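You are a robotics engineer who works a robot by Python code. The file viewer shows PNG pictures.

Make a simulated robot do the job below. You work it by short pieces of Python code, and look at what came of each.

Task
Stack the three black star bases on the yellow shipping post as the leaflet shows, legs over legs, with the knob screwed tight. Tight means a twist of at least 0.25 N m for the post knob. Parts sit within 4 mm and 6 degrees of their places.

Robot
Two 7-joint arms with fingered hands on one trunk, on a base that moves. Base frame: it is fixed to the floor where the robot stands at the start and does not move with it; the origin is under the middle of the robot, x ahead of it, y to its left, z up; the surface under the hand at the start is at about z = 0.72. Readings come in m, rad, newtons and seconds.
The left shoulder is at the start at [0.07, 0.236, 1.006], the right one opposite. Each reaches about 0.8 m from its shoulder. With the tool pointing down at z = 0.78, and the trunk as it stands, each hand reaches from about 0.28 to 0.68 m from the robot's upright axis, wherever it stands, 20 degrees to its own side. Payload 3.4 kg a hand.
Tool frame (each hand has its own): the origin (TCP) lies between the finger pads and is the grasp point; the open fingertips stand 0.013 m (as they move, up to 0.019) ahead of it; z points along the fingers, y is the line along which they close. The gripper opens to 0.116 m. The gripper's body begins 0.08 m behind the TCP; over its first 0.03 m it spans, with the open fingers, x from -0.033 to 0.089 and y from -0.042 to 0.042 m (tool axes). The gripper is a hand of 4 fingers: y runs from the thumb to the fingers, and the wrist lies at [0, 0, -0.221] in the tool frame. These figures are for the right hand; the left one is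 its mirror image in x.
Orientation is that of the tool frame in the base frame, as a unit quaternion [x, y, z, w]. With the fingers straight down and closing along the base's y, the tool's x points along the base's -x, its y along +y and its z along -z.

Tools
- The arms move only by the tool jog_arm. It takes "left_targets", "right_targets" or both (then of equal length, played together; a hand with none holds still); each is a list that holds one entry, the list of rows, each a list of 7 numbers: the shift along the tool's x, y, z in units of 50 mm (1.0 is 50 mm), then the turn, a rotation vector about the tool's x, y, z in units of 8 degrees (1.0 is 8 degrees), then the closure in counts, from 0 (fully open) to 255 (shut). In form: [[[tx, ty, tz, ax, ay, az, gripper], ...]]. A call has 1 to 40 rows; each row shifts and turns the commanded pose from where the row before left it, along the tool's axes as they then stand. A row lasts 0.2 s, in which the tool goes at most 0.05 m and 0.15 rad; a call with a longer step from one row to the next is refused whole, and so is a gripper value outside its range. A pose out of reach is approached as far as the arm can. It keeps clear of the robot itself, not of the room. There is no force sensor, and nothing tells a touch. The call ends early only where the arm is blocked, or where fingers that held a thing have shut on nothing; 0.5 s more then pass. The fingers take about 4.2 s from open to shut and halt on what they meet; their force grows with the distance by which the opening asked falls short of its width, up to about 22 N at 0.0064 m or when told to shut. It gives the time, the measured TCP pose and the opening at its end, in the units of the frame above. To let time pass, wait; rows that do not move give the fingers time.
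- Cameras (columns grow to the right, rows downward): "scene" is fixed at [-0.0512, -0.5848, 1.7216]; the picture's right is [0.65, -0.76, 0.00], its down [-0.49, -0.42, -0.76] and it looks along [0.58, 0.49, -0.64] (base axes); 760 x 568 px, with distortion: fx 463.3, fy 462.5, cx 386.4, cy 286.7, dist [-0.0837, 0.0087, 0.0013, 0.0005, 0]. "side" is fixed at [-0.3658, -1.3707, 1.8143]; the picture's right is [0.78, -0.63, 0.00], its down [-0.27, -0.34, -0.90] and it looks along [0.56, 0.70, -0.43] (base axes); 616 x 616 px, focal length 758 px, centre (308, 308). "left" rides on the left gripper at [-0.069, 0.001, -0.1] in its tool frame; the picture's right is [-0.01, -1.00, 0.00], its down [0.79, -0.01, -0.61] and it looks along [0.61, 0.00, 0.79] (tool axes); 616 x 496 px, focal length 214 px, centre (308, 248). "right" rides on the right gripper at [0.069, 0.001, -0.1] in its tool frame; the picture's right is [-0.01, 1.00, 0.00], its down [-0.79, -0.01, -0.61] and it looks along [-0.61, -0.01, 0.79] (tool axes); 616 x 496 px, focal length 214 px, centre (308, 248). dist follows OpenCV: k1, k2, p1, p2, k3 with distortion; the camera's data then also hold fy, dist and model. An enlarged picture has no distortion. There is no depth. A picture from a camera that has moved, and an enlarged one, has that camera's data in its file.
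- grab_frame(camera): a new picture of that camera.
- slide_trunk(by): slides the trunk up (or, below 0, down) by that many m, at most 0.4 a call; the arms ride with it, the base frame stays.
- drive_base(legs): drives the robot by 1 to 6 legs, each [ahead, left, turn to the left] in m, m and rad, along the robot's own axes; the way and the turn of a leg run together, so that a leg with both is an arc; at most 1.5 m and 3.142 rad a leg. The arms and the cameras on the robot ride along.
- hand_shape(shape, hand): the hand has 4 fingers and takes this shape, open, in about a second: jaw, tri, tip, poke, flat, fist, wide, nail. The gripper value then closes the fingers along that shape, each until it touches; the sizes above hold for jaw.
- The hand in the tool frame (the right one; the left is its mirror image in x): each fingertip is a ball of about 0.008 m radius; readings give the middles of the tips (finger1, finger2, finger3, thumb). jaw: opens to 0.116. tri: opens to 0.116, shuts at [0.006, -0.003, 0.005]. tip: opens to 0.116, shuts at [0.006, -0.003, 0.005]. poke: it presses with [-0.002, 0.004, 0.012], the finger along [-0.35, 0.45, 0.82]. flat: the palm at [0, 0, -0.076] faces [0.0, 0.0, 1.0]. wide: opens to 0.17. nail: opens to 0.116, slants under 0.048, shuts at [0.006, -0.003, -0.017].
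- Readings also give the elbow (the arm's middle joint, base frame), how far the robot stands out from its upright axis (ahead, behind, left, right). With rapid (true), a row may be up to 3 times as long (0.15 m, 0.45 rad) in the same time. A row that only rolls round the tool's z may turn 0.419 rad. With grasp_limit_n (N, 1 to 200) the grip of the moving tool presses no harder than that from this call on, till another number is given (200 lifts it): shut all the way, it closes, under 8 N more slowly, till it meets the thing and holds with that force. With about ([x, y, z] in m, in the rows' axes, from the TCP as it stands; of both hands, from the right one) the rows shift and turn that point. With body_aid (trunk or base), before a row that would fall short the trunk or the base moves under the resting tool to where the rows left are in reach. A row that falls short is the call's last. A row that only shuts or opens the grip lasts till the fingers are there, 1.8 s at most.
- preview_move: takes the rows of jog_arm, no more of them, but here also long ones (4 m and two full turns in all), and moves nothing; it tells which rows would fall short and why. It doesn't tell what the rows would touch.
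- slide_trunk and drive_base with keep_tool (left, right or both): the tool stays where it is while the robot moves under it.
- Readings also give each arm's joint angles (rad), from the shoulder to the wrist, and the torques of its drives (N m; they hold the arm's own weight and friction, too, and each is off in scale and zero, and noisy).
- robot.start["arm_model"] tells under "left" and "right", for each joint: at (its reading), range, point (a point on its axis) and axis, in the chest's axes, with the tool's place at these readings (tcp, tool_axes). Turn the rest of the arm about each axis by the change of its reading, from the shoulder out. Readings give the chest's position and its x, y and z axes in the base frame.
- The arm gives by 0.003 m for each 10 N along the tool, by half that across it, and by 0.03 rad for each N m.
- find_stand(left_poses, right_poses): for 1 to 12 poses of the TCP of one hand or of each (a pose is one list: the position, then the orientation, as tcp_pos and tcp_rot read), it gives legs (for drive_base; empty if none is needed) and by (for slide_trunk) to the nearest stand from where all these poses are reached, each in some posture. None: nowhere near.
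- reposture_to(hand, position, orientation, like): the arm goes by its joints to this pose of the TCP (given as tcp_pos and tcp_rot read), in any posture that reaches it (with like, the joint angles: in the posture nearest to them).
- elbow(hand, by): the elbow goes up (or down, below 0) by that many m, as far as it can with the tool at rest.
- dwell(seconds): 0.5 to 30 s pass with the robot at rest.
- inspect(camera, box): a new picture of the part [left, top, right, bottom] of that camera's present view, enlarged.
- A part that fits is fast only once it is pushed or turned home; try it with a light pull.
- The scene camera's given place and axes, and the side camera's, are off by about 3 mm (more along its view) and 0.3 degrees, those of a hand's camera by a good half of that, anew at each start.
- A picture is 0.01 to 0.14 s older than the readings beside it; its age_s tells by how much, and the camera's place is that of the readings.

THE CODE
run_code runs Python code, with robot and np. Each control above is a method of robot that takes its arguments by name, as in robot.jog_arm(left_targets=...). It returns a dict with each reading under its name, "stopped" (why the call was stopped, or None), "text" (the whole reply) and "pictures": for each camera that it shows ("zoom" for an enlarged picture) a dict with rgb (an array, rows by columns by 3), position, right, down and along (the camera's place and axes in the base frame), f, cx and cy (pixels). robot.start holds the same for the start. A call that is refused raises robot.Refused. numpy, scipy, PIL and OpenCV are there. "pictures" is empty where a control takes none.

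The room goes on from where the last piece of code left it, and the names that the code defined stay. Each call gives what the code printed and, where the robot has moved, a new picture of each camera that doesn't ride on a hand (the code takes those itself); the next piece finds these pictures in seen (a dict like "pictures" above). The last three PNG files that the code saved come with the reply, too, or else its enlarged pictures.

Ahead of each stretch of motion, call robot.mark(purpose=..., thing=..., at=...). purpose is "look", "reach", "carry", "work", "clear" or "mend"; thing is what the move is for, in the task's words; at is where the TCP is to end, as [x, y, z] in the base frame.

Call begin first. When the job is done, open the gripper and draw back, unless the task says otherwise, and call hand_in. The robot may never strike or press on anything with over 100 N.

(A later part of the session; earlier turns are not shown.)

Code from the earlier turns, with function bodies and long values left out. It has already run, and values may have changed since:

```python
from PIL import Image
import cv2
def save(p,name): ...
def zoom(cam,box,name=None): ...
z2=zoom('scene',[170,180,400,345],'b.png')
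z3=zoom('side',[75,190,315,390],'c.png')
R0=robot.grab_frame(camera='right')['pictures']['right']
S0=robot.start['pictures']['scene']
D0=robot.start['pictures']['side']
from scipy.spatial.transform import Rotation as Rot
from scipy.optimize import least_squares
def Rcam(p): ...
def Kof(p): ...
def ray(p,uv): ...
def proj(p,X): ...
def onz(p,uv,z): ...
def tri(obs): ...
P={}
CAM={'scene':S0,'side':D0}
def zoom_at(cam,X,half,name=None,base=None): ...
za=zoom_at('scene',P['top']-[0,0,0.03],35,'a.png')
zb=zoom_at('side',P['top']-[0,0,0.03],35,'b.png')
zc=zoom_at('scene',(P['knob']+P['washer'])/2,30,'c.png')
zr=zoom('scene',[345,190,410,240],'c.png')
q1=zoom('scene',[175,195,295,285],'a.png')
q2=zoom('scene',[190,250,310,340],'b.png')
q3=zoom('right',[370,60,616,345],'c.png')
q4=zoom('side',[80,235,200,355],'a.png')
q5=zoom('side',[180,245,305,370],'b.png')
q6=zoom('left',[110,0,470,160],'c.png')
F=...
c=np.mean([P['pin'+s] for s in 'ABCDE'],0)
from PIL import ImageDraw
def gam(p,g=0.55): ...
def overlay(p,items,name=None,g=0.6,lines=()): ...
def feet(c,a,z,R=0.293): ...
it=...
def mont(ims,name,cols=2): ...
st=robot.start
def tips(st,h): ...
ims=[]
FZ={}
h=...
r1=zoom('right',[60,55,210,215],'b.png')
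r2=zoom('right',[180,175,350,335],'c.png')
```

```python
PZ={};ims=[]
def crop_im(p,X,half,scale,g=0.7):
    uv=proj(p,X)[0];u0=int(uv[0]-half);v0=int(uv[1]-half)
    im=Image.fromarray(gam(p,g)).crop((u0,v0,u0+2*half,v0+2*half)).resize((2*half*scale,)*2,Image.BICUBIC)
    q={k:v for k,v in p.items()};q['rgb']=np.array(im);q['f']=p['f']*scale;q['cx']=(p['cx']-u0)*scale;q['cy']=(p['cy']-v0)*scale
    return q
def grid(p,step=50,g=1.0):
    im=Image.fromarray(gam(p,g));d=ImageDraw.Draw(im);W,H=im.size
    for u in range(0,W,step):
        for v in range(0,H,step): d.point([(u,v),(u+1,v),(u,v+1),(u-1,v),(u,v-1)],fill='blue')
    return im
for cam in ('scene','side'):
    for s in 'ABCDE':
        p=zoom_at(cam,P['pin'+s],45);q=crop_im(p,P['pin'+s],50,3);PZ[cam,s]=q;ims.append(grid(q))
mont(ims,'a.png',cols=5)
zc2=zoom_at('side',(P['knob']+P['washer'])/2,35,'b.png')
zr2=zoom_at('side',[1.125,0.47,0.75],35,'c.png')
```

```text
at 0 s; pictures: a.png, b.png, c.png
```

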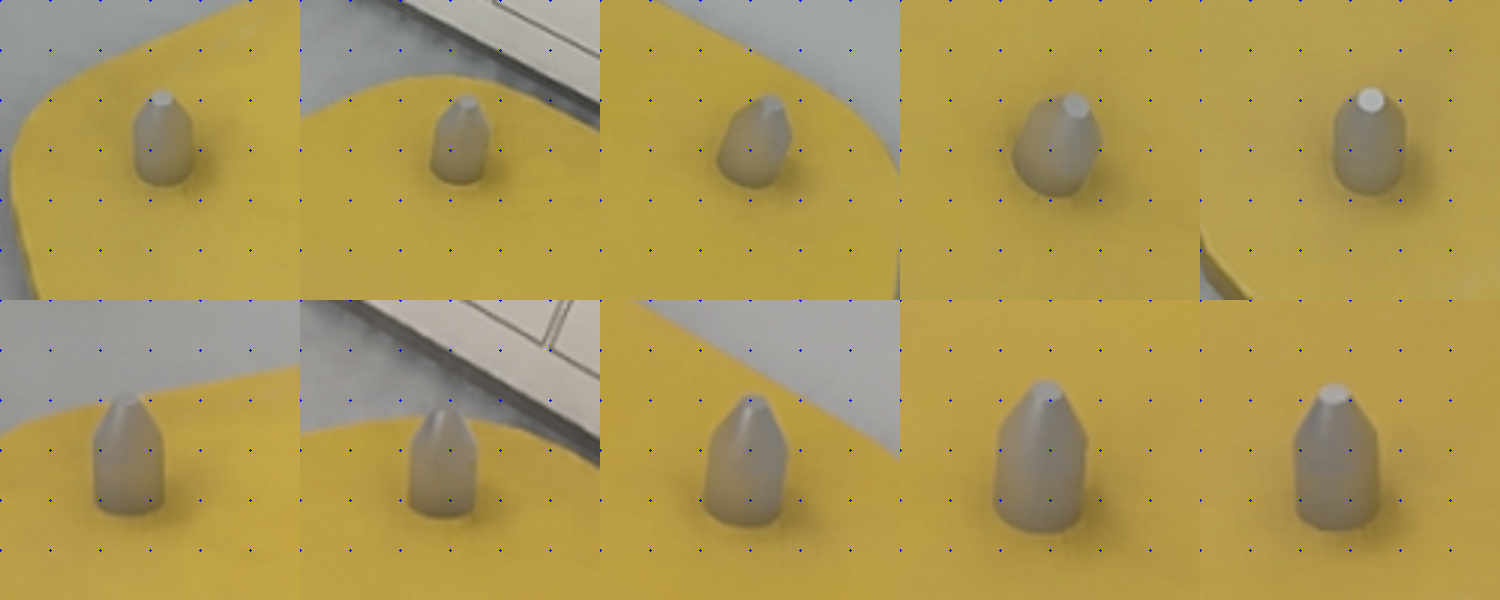

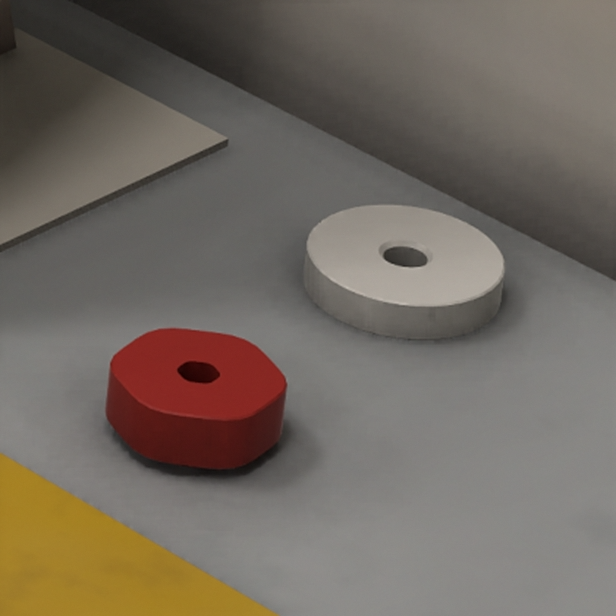

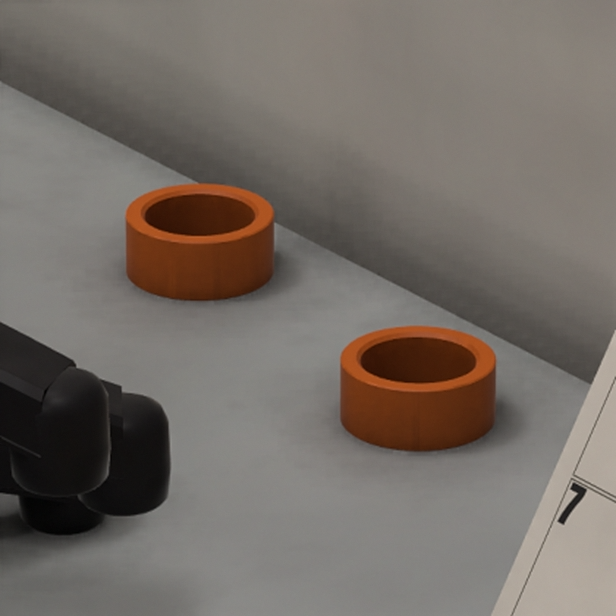

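```python
# observations: (camera, picture, feature, uv, sigma mm)
OB=[]
for s,a,b in zip('ABCDE',[(162,98),(168,102),(171,103),(176,105),(171,100)],[(126,98),(145,108),(155,100),(146,90),(134,93)]):
    OB+=[('scene',PZ['scene',s],'pin'+s,a,0.3),('side',PZ['side',s],'pin'+s,b,0.3)]
OB+=[('right',r1,'pinE',(403,94.5),0.6),('right',r1,'pinD',(139.5,430.5),0.8),('right',r2,'pinA',(482.5,64.5),0.6),('right',r2,'pinB',(368.5,358),1.0),
('scene',za,'top',(400,202),0.3),('side',zb,'top',(315.5,209),0.3),
('scene',zc,'knob',(331,374.5),0.3),('side',zc2,'knob',(198.5,372),0.3),('right',r2,'knob',(169,408),1),
('scene',zc,'washer',(433.5,197),0.3),('side',zc2,'washer',(405.5,254),0.3),('right',r2,'washer',(206,459),1),
('scene',zr,'ring1',(213.5,194.5),0.3),('side',zr2,'ring1',(200,213),0.3),
('scene',zr,'ring2',(517,373.5),0.3),('side',zr2,'ring2',(418.5,358.5),0.3),
('scene',q1,'hub',(651,149),1),('right',q3,'hub',(574,380),2)]
cn={id(q1):'scene',id(q2):'scene',id(q3):'right',id(q4):'side',id(q5):'side',id(q6):'left'}
FE={'T0':[(q5,(381,68)),(q3,(422,467))],'T1':[(q1,(384,84)),(q4,(377,117))],'T2':[(q1,(100,437)),(q4,(64,328)),(q6,(138,180))],'T3':[(q2,(567,311)),(q3,(390,160))],'T4':[(q5,(508,281))],
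'M1':[(q1,(254,260))],'M2':[(q2,(117,305)),(q4,(123,504)),(q6,(276,205))],'M3':[(q5,(182,517))],'M4':[(q5,(541,293))],
'B1':[(q1,(188,460)),(q4,(140,410))],'B2':[(q2,(316,482)),(q6,(378,180)),(q3,(468,45))],'B3':[(q5,(365,562)),(q3,(220,290))]}
for k,o in FE.items():
    for p,uv in o: OB.append((cn[id(p)],p,k,uv,1.0 if cn[id(p)] in('scene','side') else 2.5))
for h,cam,l in [('left','scene',{1:(263,288),2:(464,417),3:(563,372)}),('left','side',{1:(158,304),2:(332,412),3:(441,387)}),('right','scene',{2:(600,389),3:(510,456)}),('right','side',{2:(480,412),3:(368,447),1:(226,269)})]:
    for i,uv in l.items(): OB.append((cam,FZ[h,cam],tuple(tips(st,h)[i]),uv,1.5))
cams=['scene','side','left','right']
def corr(p,c):
    q=dict(p);R=Rcam(p);q['position']=np.array(p['position'])+R.T@c[:3]
    R2=Rot.from_rotvec(c[3:]).as_matrix()@R;q['right'],q['down'],q['along']=R2;return q
def model(g):
    M={}
    for i,s in enumerate('BAEDC'):
        a=np.radians(g[2]+72*i);M['pin'+s]=np.array([g[0]+g[3]*np.cos(a),g[1]+g[3]*np.sin(a),g[4]])
    M['top']=np.array([g[0],g[1],g[5]])
    M['knob']=g[6:9];M['washer']=g[9:12];M['ring1']=g[12:15];M['ring2']=np.array([g[15],g[16],g[14]])
    for j,nm in enumerate('BMT'):
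        for i,X in enumerate(feet(g[17+3*j:19+3*j],g[19+3*j],g[26]+j*g[27],g[3])): M[nm+str(i)]=X
    M['hub']=np.array([g[23],g[24],g[28]])
    return M
g0=np.r_[0.691,-0.264,35,0.293,0.75,1.05,P['knob'],P['washer'],1.128,0.54,0.76,1.12,0.39,0.678,0.478,54,0.678,0.478,31,0.678,0.478,10,0.74,0.064,0.96]
def res(x):
    C={c:x[6*i:6*i+6] for i,c in enumerate(cams)};M=model(x[24:]);r=[]
    for c,p,k,uv,s in OB:
        X=M[k] if isinstance(k,str) else np.array(k);q=corr(p,C[c])
        d=(X-q['position'])@q['along'];r+=list((proj(q,X)[0]-uv)*d/q['f']*1000/s)
    for c in cams:
        k=1 if c in('scene','side') else 0.55
        r+=list(C[c][:3]/(np.array([.002,.002,.004])*k))+list(C[c][3:]/(np.radians(0.25)*k))
    return np.array(r)
sol=least_squares(res,np.r_[np.zeros(24),g0],x_scale='jac')
x=sol.x;CC={c:x[6*i:6*i+6] for i,c in enumerate(cams)};G=x[24:];M=model(G)
sd=np.sqrt(np.diag(np.linalg.inv(sol.jac.T@sol.jac)))
for c in cams: print(c,CC[c][:3]*1000,np.degrees(CC[c][3:]))
print(G);print(sd[24:])
rr=sol.fun[:2*len(OB)].reshape(-1,2)
print([(o[0],o[2] if isinstance(o[2],str) else 'tip',r.round(1).tolist()) for o,r in zip(OB,rr) if abs(r).max()>1.2])
```

```text
scene [ 1.9441 -1.8438 -2.6616] [0.108  0.1735 0.0119]
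side [1.7029 1.2476 0.6118] [-0.002  -0.0732 -0.005 ]
left [ 0.598  -0.3736  0.2404] [-0.0498 -0.0759 -0.0227]
right [ 0.3035 -0.3397  0.2845] [-0.013   0.1357 -0.0691]
[ 0.6982 -0.2612 35.0201  0.2969  0.7448  1.0478  1.0228 -0.3239  0.7439  1.1373 -0.3103  0.7346  1.1529  0.5644  0.7483  1.1316  0.4021  0.6858  0.4938
 56.9227  0.6856  0.4954 35.2943  0.6851  0.4932 12.9926  0.7394  0.0622  0.9491]
[0.0011 0.001  0.0563 0.0005 0.0013 0.0009 0.0018 0.0013 0.0015 0.002  0.0013 0.0015 0.0026 0.0026 0.0019 0.0025 0.0023 0.0013 0.0019 0.1443 0.0012 0.0017
 0.1405 0.0013 0.0019 0.1054 0.0016 0.0008 0.0016]
[('right', 'pinE', [1.3, -1.2]), ('right', 'pinD', [-0.6, 1.5]), ('scene', 'T3', [0.1, -2.0]), ('scene', 'B2', [-0.3, -1.4]), ('right', 'B3', [-1.3, -0.1])]
at 0 s; pictures: none, as the robot has not moved
```

```python
def C(p,cam): return corr(p,CC[cam])
def size(p,cam,X,px):
    q=C(p,cam);o=q['position'];d=(X-o)@q['along'];return px*d/q['f']*1000
def circ(c,r,n=48): return [np.array([c[0]+r*np.cos(t),c[1]+r*np.sin(t),c[2]]) for t in np.linspace(0,2*np.pi,n)]
post=G[:2].copy()
def axis_dist(p,cam,uv,c):
    o,v=ray(C(p,cam),uv);t=((np.array(c[:2])-o[:2])@v[:2])/(v[:2]@v[:2]);X=o+t*v;return np.linalg.norm(X[:2]-c[:2]).round(4),X[2].round(4)
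for nm,uv in [('stud L',(291,300)),('stud R',(336,300)),('shoulder L',(268,353)),('shoulder R',(353,355)),('cone L',(225,460)),('cone R',(387,462)),('post L',(222,600)),('post R',(383,600))]: print(nm,axis_dist(zb,'side',uv,post))
for nm,uv in [('L',(341,358)),('R',(496,360)),('Li',(360,360)),('Ri',(475,361)),('Lb',(341,416)),('Rb',(494,418))]: print('ring',nm,axis_dist(zr2,'side',uv,M['ring2']))
for nm,uv in [('L',(306,246)),('R',(505,263)),('Li',(383,255)),('Ri',(428,258)),('Lb',(304,280)),('Rb',(502,296))]: print('washer',nm,axis_dist(zc2,'side',uv,M['washer']))
for nm,uv in [('L',(110,365)),('R',(287,384)),('Li',(178,371)),('Ri',(220,374)),('Lb',(106,414)),('Rb',(284,432))]: print('knob',nm,axis_dist(zc2,'side',uv,M['knob']))
for nm,uv in [('L',(577,160)),('R',(726,141)),('Li',(602,154)),('Ri',(699,143))]: print('hub',nm,axis_dist(q1,'scene',uv,M['hub']))
# knob top rectified
def rect(p,cam,c,half=0.04,n=480,g=0.7):
    q=C(p,cam) if cam else p;u=np.linspace(-half,half,n);yy,xx=np.meshgrid(-u,-u)
    X=np.c_[c[0]+xx.ravel(),c[1]+yy.ravel(),np.full(n*n,c[2])];uv=proj(q,X).astype(np.float32)-0.5
    return Image.fromarray(cv2.remap(gam(p,g),uv[:,0].reshape(n,n),uv[:,1].reshape(n,n),cv2.INTER_CUBIC))
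mont([rect(zc,'scene',M['knob']),rect(zc2,'side',M['knob'])],'a.png')
# leg side views: rectify onto vertical plane of leg
def rectleg(p,cam,c,ang,off,z0,n=(1000,500),g=0.45):
    q=C(p,cam);e=np.array([np.cos(np.radians(ang)),np.sin(np.radians(ang)),0]);nn=np.array([-e[1],e[0],0])
    if nn@(q['position']-np.r_[c[:2],0])<0: nn=-nn
    r,z=np.meshgrid(np.arange(n[0])/3000.,z0+(450-np.arange(n[1]))/3000.)
    X=np.r_[c[:2],0]+r.reshape(-1,1)*e+nn*np.reshape(off(r),(-1,1));X[:,2]=z.ravel();uv=proj(q,X).astype(np.float32)-0.5
    im=Image.fromarray(cv2.remap(gam(p,g),uv[:,0].reshape(n[::-1]),uv[:,1].reshape(n[::-1]),cv2.INTER_CUBIC));d=ImageDraw.Draw(im)
    for u in range(0,n[0],60):
        d.text((u,0),str(u//3),fill='red')
        for v in range(30,n[1],30): d.point([(u,v),(u+1,v),(u,v+1),(u+1,v+1)],fill='red')
    for v in range(30,n[1],30): d.text((3,v-5),str((450-v)//3),fill='yellow')
    return im
mont([rectleg(q1,'scene',M['hub'],157,lambda r:0.024-0.035*r,0.72+0.1244),rectleg(q5,'side',M['hub'],13-72,lambda r:0.024-0.035*r,0.72+0.1244)],'b.png',cols=1)
```

```text
stud L (np.float64(0.0055), np.float64(1.0214))
stud R (np.float64(0.0061), np.float64(1.0219))
shoulder L (np.float64(0.011), np.float64(1.0057))
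shoulder R (np.float64(0.011), np.float64(1.0061))
cone L (np.float64(0.0212), np.float64(0.9737))
cone R (np.float64(0.021), np.float64(0.9751))
post L (np.float64(0.0209), np.float64(0.9315))
post R (np.float64(0.0215), np.float64(0.9336))
ring L (np.float64(0.0296), np.float64(0.7482))
ring R (np.float64(0.0298), np.float64(0.748))
ring Li (np.float64(0.0223), np.float64(0.7473))
ring Ri (np.float64(0.0217), np.float64(0.7474))
ring Lb (np.float64(0.0295), np.float64(0.7236))
ring Rb (np.float64(0.0294), np.float64(0.7235))
washer L (np.float64(0.0298), np.float64(0.7327))
washer R (np.float64(0.03), np.float64(0.7366))
washer Li (np.float64(0.0065), np.float64(0.7331))
washer Ri (np.float64(0.007), np.float64(0.7343))
washer Lb (np.float64(0.0293), np.float64(0.7205))
washer Rb (np.float64(0.0304), np.float64(0.7248))
knob L (np.float64(0.0257), np.float64(0.7425))
knob R (np.float64(0.026), np.float64(0.7439))
knob Li (np.float64(0.0058), np.float64(0.7433))
knob Ri (np.float64(0.0064), np.float64(0.7441))
knob Lb (np.float64(0.0254), np.float64(0.7253))
knob Rb (np.float64(0.0267), np.float64(0.7272))
hub L (np.float64(0.0375), np.float64(0.9494))
hub R (np.float64(0.0385), np.float64(0.9482))
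hub Li (np.float64(0.0246), np.float64(0.9505))
hub Ri (np.float64(0.0247), np.float64(0.9489))
at 0 s; pictures: a.png, b.png
```

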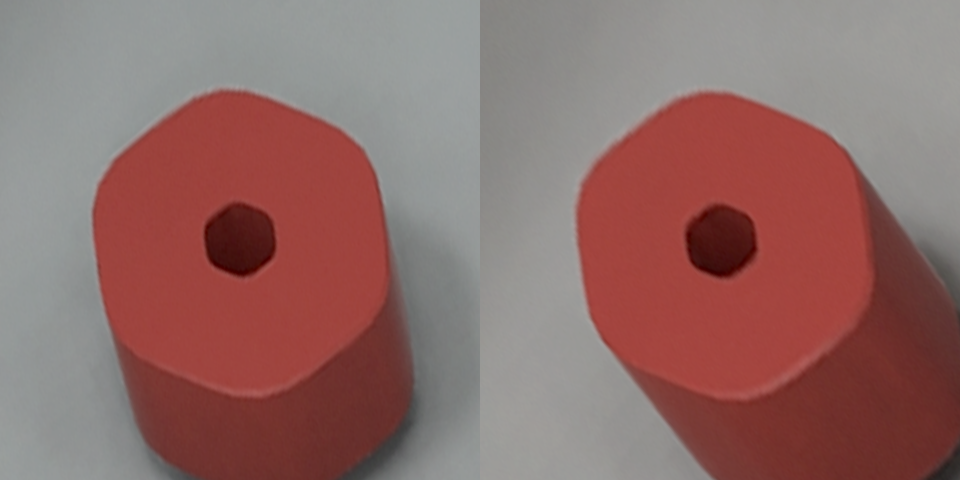

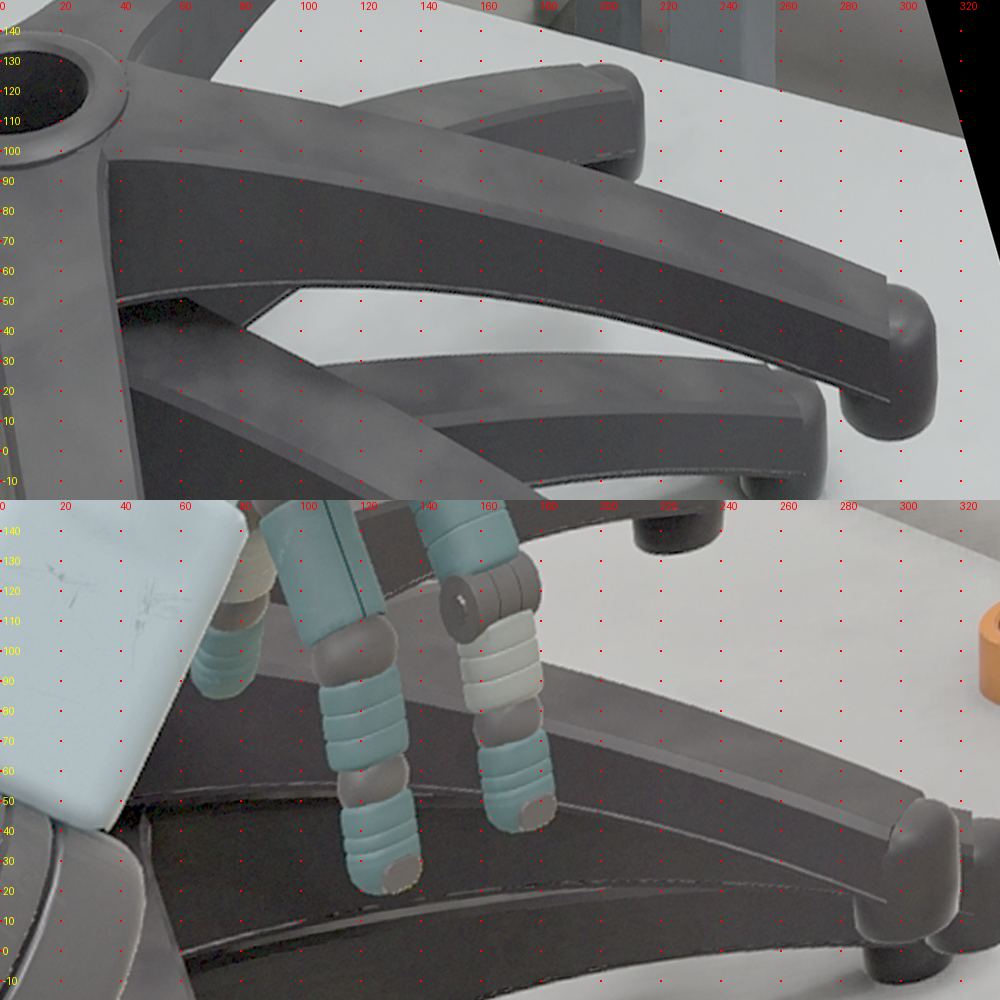

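```python
c1=zoom('side',[0,300,200,616],'a.png');c2=zoom('scene',[60,400,340,568],'b.png');c3=zoom('left',[330,120,530,330],'c.png')
for nm,h in (('ring1','left'),('ring2','left'),('ring2','right'),('washer','right'),('knob','right')):
    X=M[nm].copy();X[2]=0.738
    try:
        r=robot.find_stand(**{h+'_poses':[list(map(float,X))+[0,1,0,0]]});print(nm,h,r['text'])
    except Exception as e: print(nm,e)
```

```text
ring1 left legs: None
by: None
ring2 left legs: None
by: None
ring2 right legs: None
by: None
washer right legs: None
by: None
knob right legs: [[0.3, -0.15, 0.0], [0.0, 0.0, 0.524]]
by: 0.0
at 0 s; pictures: scene, side, a.png, b.png, c.png
```

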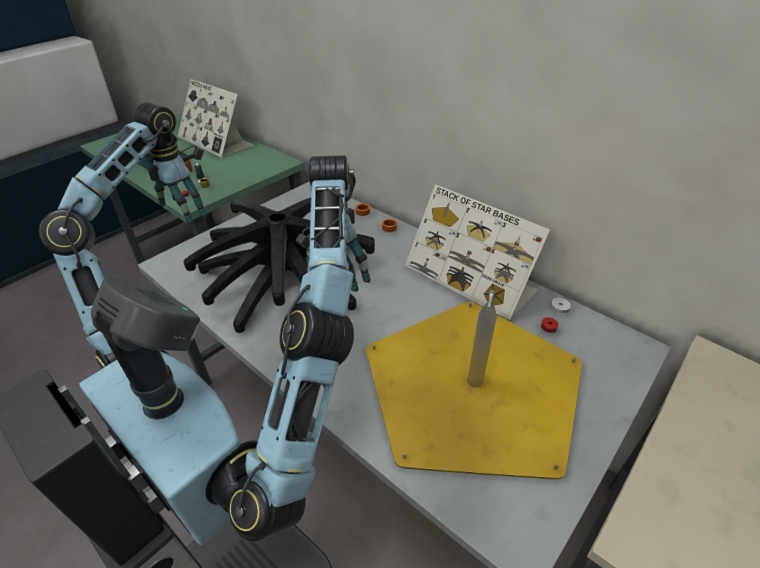

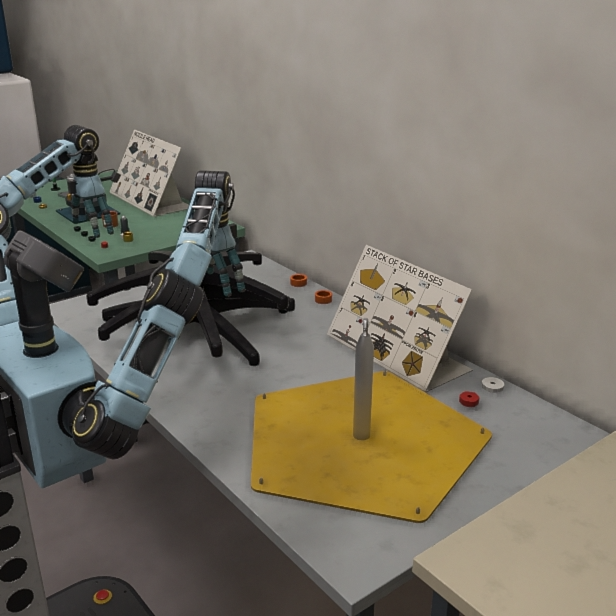

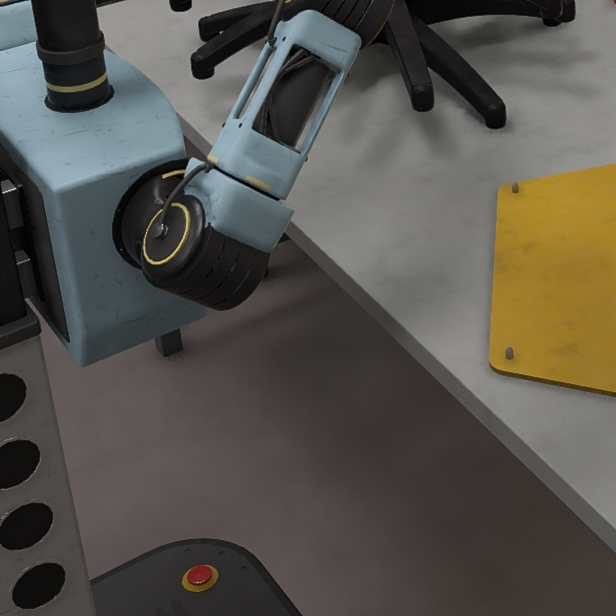

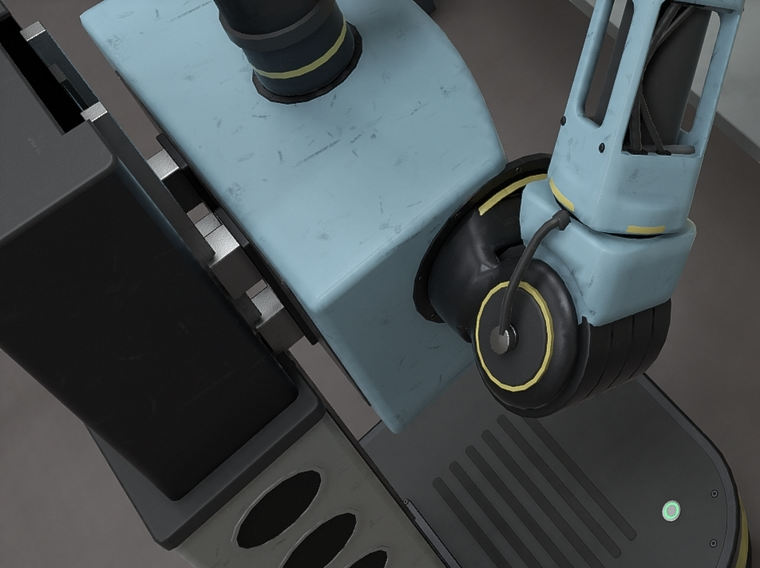

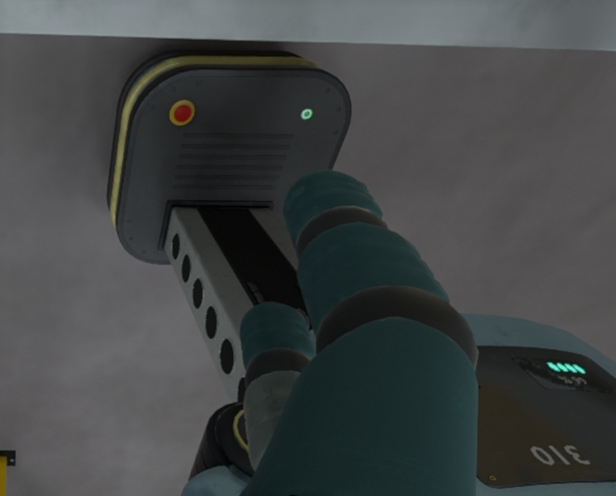

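```python
def tri2(o): return tri([(C(p,c),uv) for p,c,uv in o])
print('collar corner',tri2([(c1,'side',(39,333)),(c2,'scene',(325,413))]))
print('chest top rear',tri2([(c1,'side',(53,190)),(c2,'scene',(317,306))]))
print('chest bottom rear',tri2([(c1,'side',(83,366)),(c2,'scene',(397,433))]))
print('estop',tri2([(c1,'side',(200,574)),(c3,'left',(181,112))]))
print('green',tri2([(c2,'scene',(671,511)),(c3,'left',(306,114))]))
def onplane(p,cam,uv,ax,val):
    o,v=ray(C(p,cam),uv);return o+v*(val-o[ax])/v[ax]
print('chest bottom front',onplane(c1,'side',(207,317),1,-0.15))
for z in (0.25,0.3):
  print(z,'col foot',onz(c3,(171,207),z),onz(c3,(272,208),z),'base',[onz(c3,u,z) for u in[(230,68),(130,160),(350,115),(150,262)]])
print('table leg',onz(C(S0,'scene'),(209,384),0),onz(C(c1,'side'),(172,353),0))
for nm,uv in [('lf bl',(106,346)),('lf br',(497,548))]: pass
za0=zoom('scene',[400,175,555,325]);zb0=zoom('side',[322,238,480,396])
for nm,a,b in [('TL',(218,40),(172,26)),('TR',(651,208),(582,202)),('BL',(106,346),(20,377)),('BR',(497,548),(404,597)),('foot',(606,438),(587,515))]:
    print(nm,tri2([(za0,'scene',a),(zb0,'side',b)]))
print('table',[onz(C(S0,'scene'),u,0.722) for u in[(139,264),(669,347),(530,282)]],onz(C(D0,'side'),(352,603),0.722))
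print('green',tri2([(q1,'scene',(100,192)),(q4,'side',(95,153))]))
g1=zoom('scene',[560,200,760,400],'a.png');g2=zoom('scene',[120,230,300,400],'b.png')
```

```text
collar corner (array([-0.0561, -0.1034,  0.8942]), [0.5, 0.5])
chest top rear (array([-0.0296, -0.1523,  1.0745]), [1.8, 1.8])
chest bottom rear (array([-0.0299, -0.1334,  0.8588]), [0.6, 0.6])
estop (array([0.1406, 0.1193, 0.2579]), [1.7, 1.7])
green (array([ 0.1387, -0.1239,  0.257 ]), [1.4, 1.4])
chest bottom front [ 0.0971 -0.15    0.8683]
0.25 col foot [-0.0643  0.099   0.25  ] [-0.0652 -0.1229  0.25  ] base [array([0.2185, 0.0435, 0.25  ]), array([0.0414, 0.2036, 0.25  ]), array([ 0.1352, -0.213 ,  0.25  ]), array([-0.2071,  0.1214,  0.25  ])]
0.3 col foot [-0.0392  0.1158  0.3   ] [-0.0401 -0.095   0.3   ] base [array([0.2295, 0.0631, 0.3   ]), array([0.0612, 0.2152, 0.3   ]), array([ 0.1503, -0.1807,  0.3   ]), array([-0.1749,  0.1371,  0.3   ])]
table leg [0.4277 0.9122 0.    ] [ 0.4199  0.9112 -0.    ]
TL (array([1.1284, 0.1998, 0.9856]), [0.1, 0.1])
TR (array([ 1.1218, -0.2176,  0.9847]), [0.6, 0.6])
BL (array([0.9794, 0.202 , 0.7248]), [0.4, 0.4])
BR (array([ 0.9743, -0.2149,  0.7254]), [0.2, 0.2])
foot (array([ 1.1613, -0.2201,  0.7248]), [0.2, 0.2])
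table [array([0.366 , 0.9576, 0.722 ]), array([ 1.1839, -0.6426,  0.722 ]), array([ 1.1875, -0.1772,  0.722 ])] [ 0.3366 -0.6306  0.722 ]
green (array([0.5045, 0.7461, 0.9056]), [3.9, 3.9])
at 0 s; pictures: a.png, b.png
```

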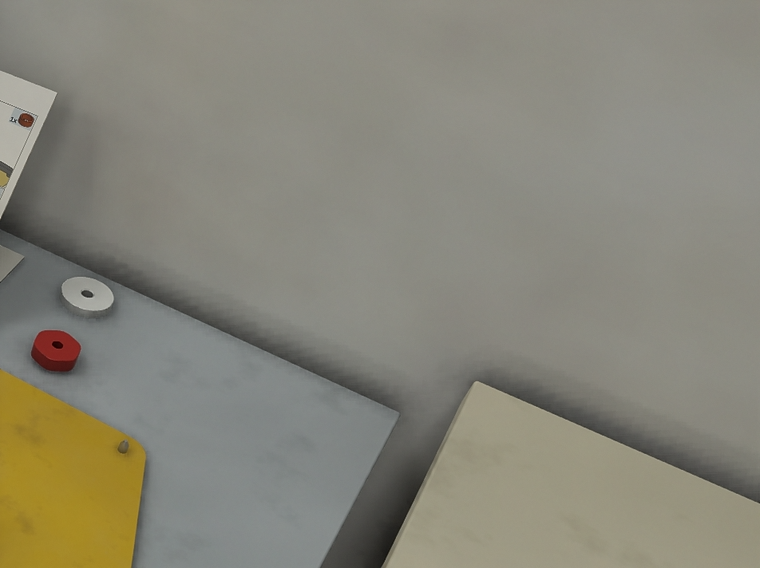

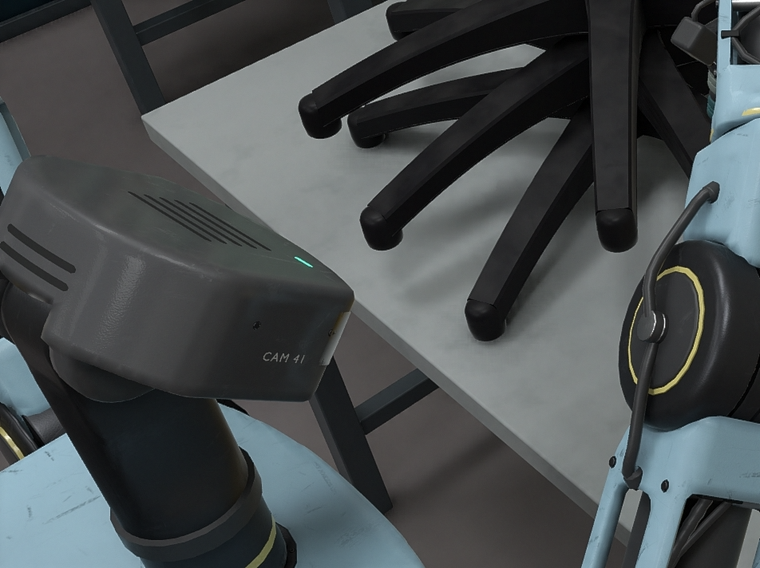

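```python
AM=robot.start['arm_model']
def fk(h,q,allp=False):
    m=AM[h];T=np.eye(4);ps=[]
    for i in range(7):
        p=np.array(m['point'][i]);ps.append(T[:3,:3]@p+T[:3,3])
        a=np.array(m['axis'][i]);a=a/np.linalg.norm(a);R=Rot.from_rotvec(a*(q[i]-m['at'][i])).as_matrix()
        A=np.eye(4);A[:3,:3]=R;A[:3,3]=p-R@p;T=T@A
    pos=T[:3,:3]@np.array(m['tcp'])+T[:3,3];R=T[:3,:3]@np.array(m['tool_axes']).T
    return (pos,R,np.array(ps)) if allp else (pos,R)
for h in ('left','right'):
    q=np.array(AM[h]['at']);out=[]
    for a in (0.035,0.1,0.2,0.3,0.4,0.5,0.7,1.0,1.5):
        q[3]=a;ps=fk(h,q,True)[2];out.append((a,round(float(np.linalg.norm(ps[5]-ps[1])),4)))
    print(h,out,np.linalg.norm(ps[3]-ps[1]),np.linalg.norm(ps[3]-ps[5]))
print('beige corner',onz(C(g1,'scene'),(476,381),0.80),'table corner',onz(C(g1,'scene'),(399,413),0.722))
print('edge',[onz(C(g2,'scene'),u,0.722) for u in[(141,117),(440,388),(620,528)]],[onz(C(c1,'side'),u,0.722) for u in[(290,222),(612,535)]])
print('edge R',[onz(C(R0,'right'),u,0.722) for u in[(10,39.5),(300,40.5),(600,41.5)]])
e1=zoom('side',[290,520,420,616],'a.png');e2=zoom('right',[200,0,400,80],'b.png');e3=zoom('scene',[330,400,460,500],'c.png')
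```

```text
left [(0.035, 0.5779), (0.1, 0.5792), (0.2, 0.5799), (0.3, 0.5791), (0.4, 0.5769), (0.5, 0.5733), (0.7, 0.5618), (1.0, 0.5341), (1.5, 0.4617)] 0.27504226947871124 0.3048288864264671
right [(0.035, 0.5779), (0.1, 0.5792), (0.2, 0.5799), (0.3, 0.5791), (0.4, 0.5769), (0.5, 0.5733), (0.7, 0.5618), (1.0, 0.5341), (1.5, 0.4618)] 0.27502427165615767 0.3048399908148535
beige corner [ 1.1892 -0.6893  0.8   ] table corner [ 1.1875 -0.646   0.722 ]
edge [array([0.3602, 0.9555, 0.722 ]), array([0.3375, 0.3633, 0.722 ]), array([0.3423, 0.1199, 0.722 ])] [array([0.3431, 0.159 , 0.722 ]), array([ 0.3263, -0.5329,  0.722 ])]
edge R [array([ 0.3373, -0.5053,  0.722 ]), array([ 0.3448, -0.0186,  0.722 ]), array([0.3525, 0.4838, 0.722 ])]
at 0 s; pictures: a.png, b.png, c.png
```

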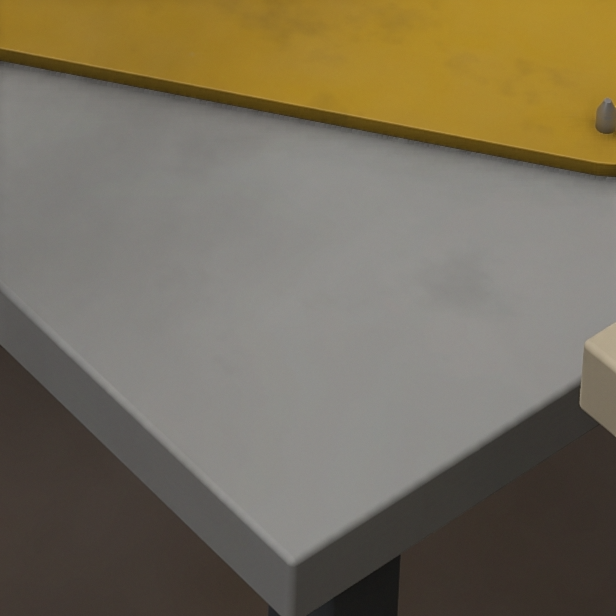

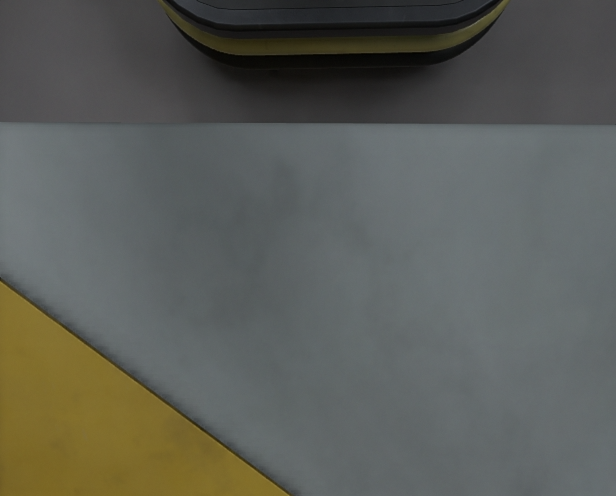

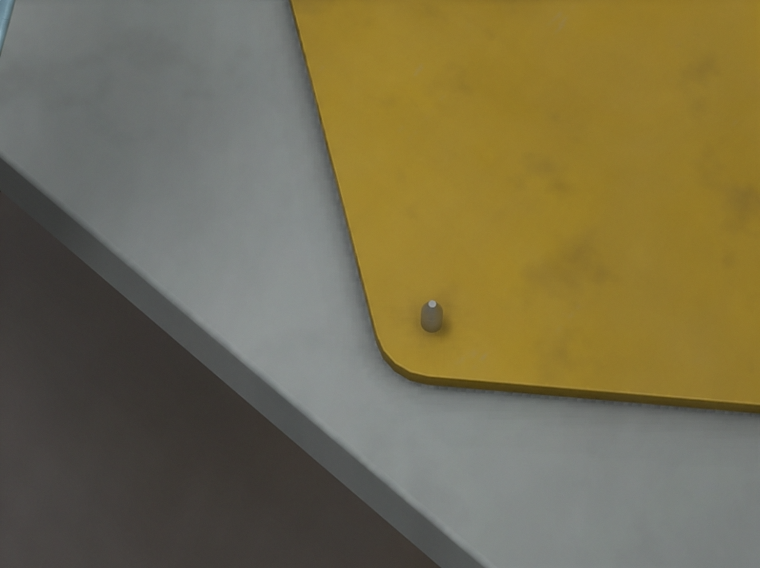

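```python
import time
from scipy.spatial.transform import Slerp
from scipy.interpolate import PchipInterpolator
ST=dict(robot.start);GR={'left':0.,'right':0.}
def upd(r):
    for k,v in r.items():
        if k!='pictures': ST[k]=v
    return r
def pose(h): return np.array(ST[h+'_tcp_pos'],float),Rot.from_quat(ST[h+'_tcp_rot'])
def cnt(w): return float(np.clip(255*(1-w/0.116),0,255))
def ori(h,camaz,tilt=0,tiltaz=None):
    """tool down, hand camera on the side camaz (deg); fingers tilted by tilt toward tiltaz (default: away from the camera)"""
    a=np.radians(camaz if h=='right' else camaz+180)
    xx=np.array([np.cos(a),np.sin(a),0]);zz=np.array([0,0,-1.]);R=Rot.from_matrix(np.c_[xx,np.cross(zz,xx),zz])
    t=np.radians(camaz+180 if tiltaz is None else tiltaz)
    return Rot.from_rotvec(np.cross(zz,[np.cos(t),np.sin(t),0])*np.radians(tilt))*R
def desc(h):
    p,R=pose(h);m=R.as_matrix();c=m[:,0]*(1 if h=='right' else -1)
    return f"{h}: {p} camaz {np.degrees(np.arctan2(c[1],c[0])):.1f} z {m[:,2]} gap {ST[h+'_finger_gap']} q {np.round(ST[h+'_joint angles'],2)} elbow {np.round(ST[h+'_elbow'],3)} tq {ST[h+'_joint torques']}"
def show():
    print('t',ST['t'],'stopped',ST['stopped'],'base',ST['robot x, y, heading'],'chest',ST['chest position']);print(desc('left'));print(desc('right'))
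def dense(start,wps,blend=0.04,n=60):
    ps=[start[0]]+[np.array(w[0],float) for w in wps];Rs=[start[1]]+[w[1] for w in wps]
    s=np.linspace(0,len(wps),n*len(wps)+1);k=np.arange(len(ps))
    X=np.array([np.interp(s,k,[p[i] for p in ps]) for i in range(3)]).T
    for j in range(1,len(wps)):
        a=ps[j]-ps[j-1];b=ps[j+1]-ps[j];la,lb=np.linalg.norm(a),np.linalg.norm(b)
        if min(la,lb)<1e-4: continue
        ia=int(n*min(0.45,blend/la));ib=int(n*min(0.45,blend/lb));i0,i1=j*n-ia,j*n+ib
        t=np.linspace(0,1,i1-i0+1)[:,None];X[i0:i1+1]=(1-t)**2*X[i0]+2*t*(1-t)*ps[j]+t**2*X[i1]
    return s,X,Slerp(k,Rot.concatenate(Rs))
def plan(paths,grip={},v=0.035,w=0.12,blend=0.04,vend=None,starts={},gspan=(0,0.85),nmin=2):
    D={h:dense(starts.get(h,pose(h)),wp,blend) for h,wp in paths.items()};s=next(iter(D.values()))[0]
    vv=np.full(len(s)-1,v)
    if vend: vv[s[:-1]>=s[-1]-1]=vend
    c=np.max([np.maximum(np.linalg.norm(np.diff(X,axis=0),axis=1)/vv,(S(s[:-1]).inv()*S(s[1:])).magnitude()/w) for s,X,S in D.values()],0)+1e-9
    T=np.r_[0,np.cumsum(c)];N=max(nmin,int(np.ceil(T[-1]+(1.7 if T[-1]>2 else 0))))
    sp=np.ones(N)
    if N>=4 and T[-1]>2: sp[:2]=[0.4,0.8];sp[-2:]=[0.75,0.35]
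    tt=np.r_[0,np.cumsum(sp)]/sp.sum()*T[-1];ss=np.clip(np.interp(tt,T,s),0,s[-1]);ss[-1]=s[-1];out={}
    for h,(s,X,S) in D.items():
        Xi=np.array([np.interp(ss,s,X[:,i]) for i in range(3)]).T;Ri=S(ss);g1=grip.get(h,GR[h]);rows=[]
        for i in range(N):
            f=np.clip(((i+1)/N-gspan[0])/(gspan[1]-gspan[0]),0,1)
            rows.append([float(x) for x in np.r_[Ri[i].inv().apply(Xi[i+1]-Xi[i])/0.05,np.degrees((Ri[i].inv()*Ri[i+1]).as_rotvec())/8,GR[h]+(g1-GR[h])*f]])
        out[h+'_targets']=[rows]
    return out
def run(rows,**kw):
    N=len(next(iter(rows.values()))[0])
    for i in range(0,N,40):
        r=upd(robot.jog_arm(**{k:[v[0][i:i+40]] for k,v in rows.items()},**kw))
        for k,v in rows.items(): GR[k.split('_')[0]]=v[0][i:i+40][-1][6]
        if r['stopped']: print('STOPPED',r['stopped']);break
    return r
def pre(rows):
    r=robot.preview_move(**{k:[v[0][:40]] for k,v in rows.items()});print(len(next(iter(rows.values()))[0]),'rows:',r['text']);return r
def grip(g,n=1,**kw): return run({h+'_targets':[[[0,0,0,0,0,0,float(c)]]*n] for h,c in g.items()},**kw)
def leg_to(cur,tg):
    # constant body twist (an arc) that ends at tg
    d=np.array(tg[:2])-cur[:2];c,s=np.cos(cur[2]),np.sin(cur[2]);d=np.array([c*d[0]+s*d[1],-s*d[0]+c*d[1]]);th=tg[2]-cur[2]
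    if abs(th)>1e-6: d=np.linalg.solve(np.array([[np.sin(th),-(1-np.cos(th))],[1-np.cos(th),np.sin(th)]])/th,d)
    return [float(d[0]),float(d[1]),float(th)]
def drive(*tgs,**kw):
    cur=np.array(ST['robot x, y, heading'],float);legs=[]
    for t in tgs:
        t=np.array([t[0],t[1],np.radians(t[2])]);legs.append(leg_to(cur,t));cur=t
    return upd(robot.drive_base(legs=legs,**kw))
def mark(p,t,at): robot.mark(purpose=p,thing=t,at=[float(x) for x in at])
def U(a): return np.array([np.cos(np.radians(a)),np.sin(np.radians(a)),0])
Z=np.array([0,0,1.])
mont([rect(z2,'scene',np.r_[M['hub'][:2],0.8444+0.086]+0.13*U(229),half=0.06,g=0.45)],'a.png')
```

```text
at 0 s; pictures: a.png
```

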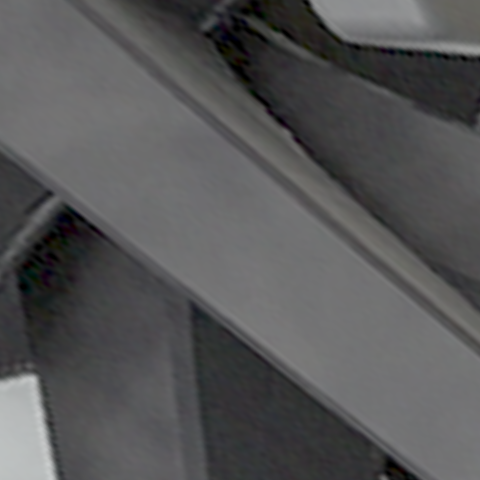

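```python
print('chest front',[onz(C(c2,'scene'),u,1.07) for u in[(420,12),(463,65),(490,120),(505,160)]])
RG=0.13;HG=0.065
def gposes(c,ang,zf,dz=0):
    """c hub xy, ang azimuth of the left leg, zf height of the feet"""
    c=np.r_[c[:2],zf+HG+dz]
    return {'left':(c+RG*U(ang),ori('left',ang)),'right':(c+RG*U(ang+144),ori('right',ang+144))}
ZT=0.722
T_=dict(c=G[23:25].copy(),a=G[25]+72,z=ZT+0.1244);M_=dict(c=G[20:22].copy(),a=G[22]+72,z=ZT+0.0622);B_=dict(c=G[17:19].copy(),a=G[19]+72,z=ZT)
off=np.array([0.17,0.41,0.17])
gp=gposes(T_['c'],T_['a'],T_['z']);hv=gposes(T_['c'],T_['a'],T_['z'],0.09);up=gposes(T_['c'],107,1.06)
rows=plan({h:[(hv[h][0]-off,hv[h][1]),(gp[h][0]-off,gp[h][1]),(up[h][0]-off,up[h][1])] for h in gp},v=0.045,w=0.14,blend=0.001)
r=pre(rows);print({k:v for k,v in r.items() if k not in('pictures','text')})
```

```text
chest front [array([ 0.1268, -0.014 ,  1.07  ]), array([ 0.1205, -0.0749,  1.07  ]), array([ 0.1071, -0.1243,  1.07  ]), array([ 0.0962, -0.1555,  1.07  ])]
20 rows: every row is in reach
left fingertips at the last pose, as now bent (base frame): [[0.407, 0.205, 0.951], [0.418, 0.169, 0.951], [0.544, 0.207, 0.951], [0.533, 0.243, 0.951]]
right fingertips at the last pose, as now bent (base frame): [[0.403, -0.037, 0.949], [0.415, -0.001, 0.949], [0.54, -0.044, 0.949], [0.528, -0.08, 0.949]]
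{'stopped': None, 'every row is in reach': '', 'left fingertips at the last pose, as now bent (base frame)': [[0.407, 0.205, 0.951], [0.418, 0.169, 0.951], [0.544, 0.207, 0.951], [0.533, 0.243, 0.951]], 'right fingertips at the last pose, as now bent (base frame)': [[0.403, -0.037, 0.949], [0.415, -0.001, 0.949], [0.54, -0.044, 0.949], [0.528, -0.08, 0.949]]}
at 0 s; pictures: scene, side
```

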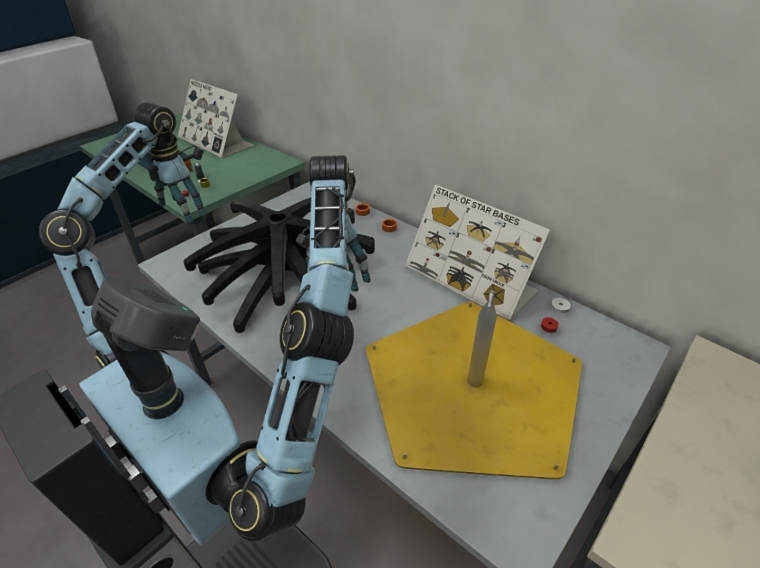

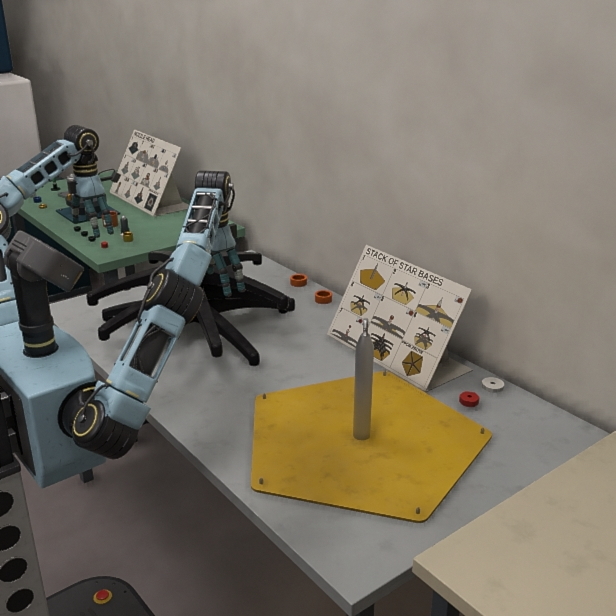

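```python
mark('reach','top black star base',gp['right'][0])
r=upd(robot.slide_trunk(by=0.17,keep_tool='both'));show()
r=drive((0.17,0.41,0));show();print(r['text'])
```

```text
t 3.1 stopped None base [0.0024, 0.0028, 0.001] chest [0.0027, 0.0024, 1.1767]
left: [0.3693 0.4326 1.1527] camaz 0.1 z [-0.002 -0.002 -1.   ] gap 0.1156 q [ 0.2   2.22 -0.03  1.78 -0.91  1.62 -1.42] elbow [0.063 0.456 1.341] tq [5.5, 7.61, 5.11, -2.98, -0.05, -0.08, -0.06]
right: [ 0.4713 -0.0058  1.1193] camaz 180.0 z [ 0.  0. -1.] gap 0.1161 q [ 2.27  0.16 -2.    1.34  2.31 -1.5  -0.56] elbow [ 0.286 -0.255  1.344] tq [10.59, 2.48, 3.54, -2.79, -0.13, 0.09, -0.02]
t 6.3 stopped None base [0.1673, 0.4037, -0.006] chest [0.1713, 0.4042, 1.1758]
left: [0.5421 0.8327 1.152 ] camaz -0.7 z [-0.002 -0.004 -1.   ] gap 0.1156 q [ 0.2   2.22 -0.03  1.78 -0.91  1.62 -1.42] elbow [0.24  0.855 1.343] tq [5.52, 8.62, 5.57, -3.04, 0.1, 0.01, -0.07]
right: [0.6403 0.3923 1.1193] camaz 179.3 z [-0.002  0.    -1.   ] gap 0.1161 q [ 2.27  0.15 -1.99  1.33  2.31 -1.5  -0.57] elbow [0.451 0.145 1.342] tq [11.41, 2.34, 3.4, -3.01, -0.15, 0.1, -0.01]
t: 6.3
left_tcp_pos: [0.5421, 0.8327, 1.152]
left_tcp_rot: [0.006, 1.0, -0.002, -0.001]
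left_finger_gap: 0.1156
left_shape: jaw
left_fingertips: [[-0.0193, 0.0658, 0.0051], [0.0192, 0.0658, 0.0055], [0.0188, -0.0659, 0.0054], [-0.019, -0.0662, 0.0051]]
left_joint angles: [0.202, 2.218, -0.03, 1.778, -0.906, 1.623, -1.422]
left_joint torques: [5.52, 8.62, 5.57, -3.04, 0.1, 0.01, -0.07]
left_elbow: [0.2399, 0.8548, 1.3432]
right_tcp_pos: [0.6403, 0.3923, 1.1193]
right_tcp_rot: [0.006, 1.0, 0.0, -0.001]
right_finger_gap: 0.1161
right_shape: jaw
right_fingertips: [[0.0191, 0.0664, 0.0045], [-0.0197, 0.0656, 0.0052], [-0.0191, -0.0652, 0.0047], [0.0185, -0.0665, 0.0049]]
right_joint angles: [2.269, 0.154, -1.993, 1.333, 2.306, -1.499, -0.569]
right_joint torques: [11.41, 2.34, 3.4, -3.01, -0.15, 0.1, -0.01]
right_elbow: [0.4507, 0.1451, 1.3419]
trunk travel left (down, up): [-0.682, 0.258]
robot x, y, heading: [0.1673, 0.4037, -0.006]
stands out: [0.522, 0.263, 0.527, 0.321]
chest position: [0.1713, 0.4042, 1.1758]
chest axes: [[0.9999, -0.0106, -0.0028], [0.0106, 0.9999, -0.0024], [0.0028, 0.0024, 1.0]]
at 6 s; pictures: scene, side
```

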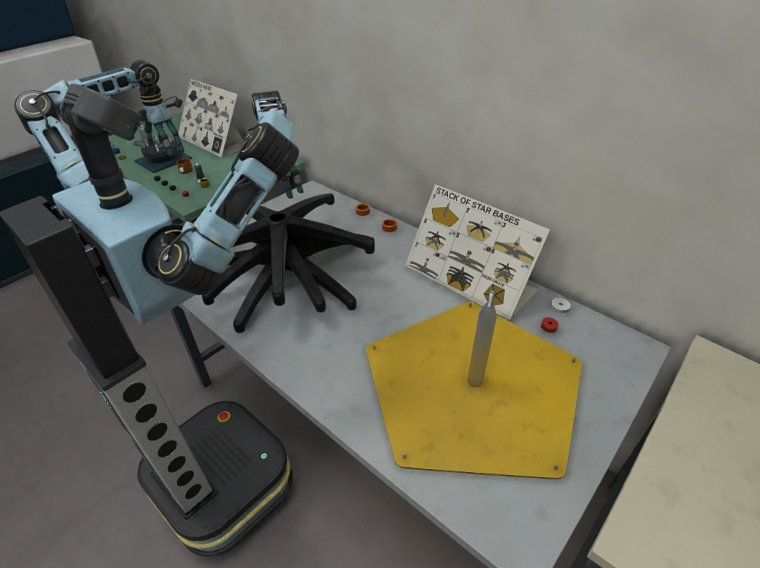

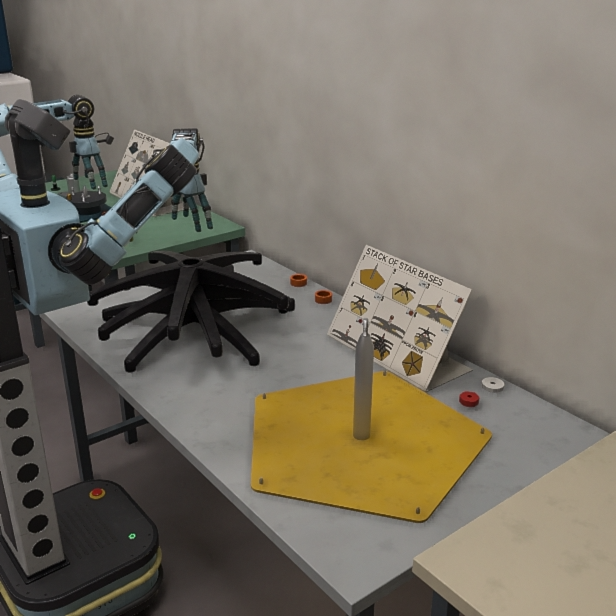

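```python
rs=np.array([0.04,0.08,0.12,0.16,0.20,0.24,0.28,0.2969])
zbot=np.array([49.5,54,55,52,44.5,34,21,16])/1000;ztop=np.array([97,94,87.5,79,68,56.5,43.5,38])/1000
def hw(r): return 0.024-0.035*r
def star_lines(c,a,z,R=None,col='red'):
    Ls=[]
    for i in range(5):
        e=U(72*i);n=U(72*i+90)
        for sg in (1,-1):
            for zz in (zbot,ztop): Ls.append(rs[:,None]*e+sg*hw(rs)[:,None]*n+zz[:,None]*Z)
        Ls.append(np.array(circ(0.2969*e+0.002*Z,0.0155,20)))
    Ls+=[np.array(circ([0,0,0.1027],0.0247)),np.array(circ([0,0,0.1015],0.038))]
    Rr=Rot.from_euler('z',a,degrees=True);Rr=Rr if R is None else R*Rr
    return [(Rr.apply(L)+np.r_[c[:2],z],col) for L in Ls]
def shot(cam): return C(robot.grab_frame(camera=cam)['pictures'][cam],cam)
def zat(cam,X,half):
    b=CAM[cam] if cam in CAM else robot.grab_frame(camera=cam)['pictures'][cam]
    return C(zoom_at(cam,np.array(X,float),half,base=C(b,cam)),cam)
Ls=star_lines(**T_)+star_lines(**M_,col='yellow')+star_lines(**B_,col='cyan')
pa=zat('scene',[0.685,0.49,0.84],75);pb=zat('side',[0.685,0.49,0.84],110);pl=shot('left');pr=shot('right')
mont([overlay(p,[],lines=star_lines(**T_)) for p in (pa,pb,pl,pr)],'a.png')
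mont([overlay(zat(cam,np.array(ST[h+'_tcp_pos'])+[0,0,0.01],38),[(str(i),X,'red') for i,X in enumerate(tips(ST,h))]) for h in ('left','right') for cam in ('scene','side')],'b.png')
```

```text
at 6 s; pictures: a.png, b.png
```

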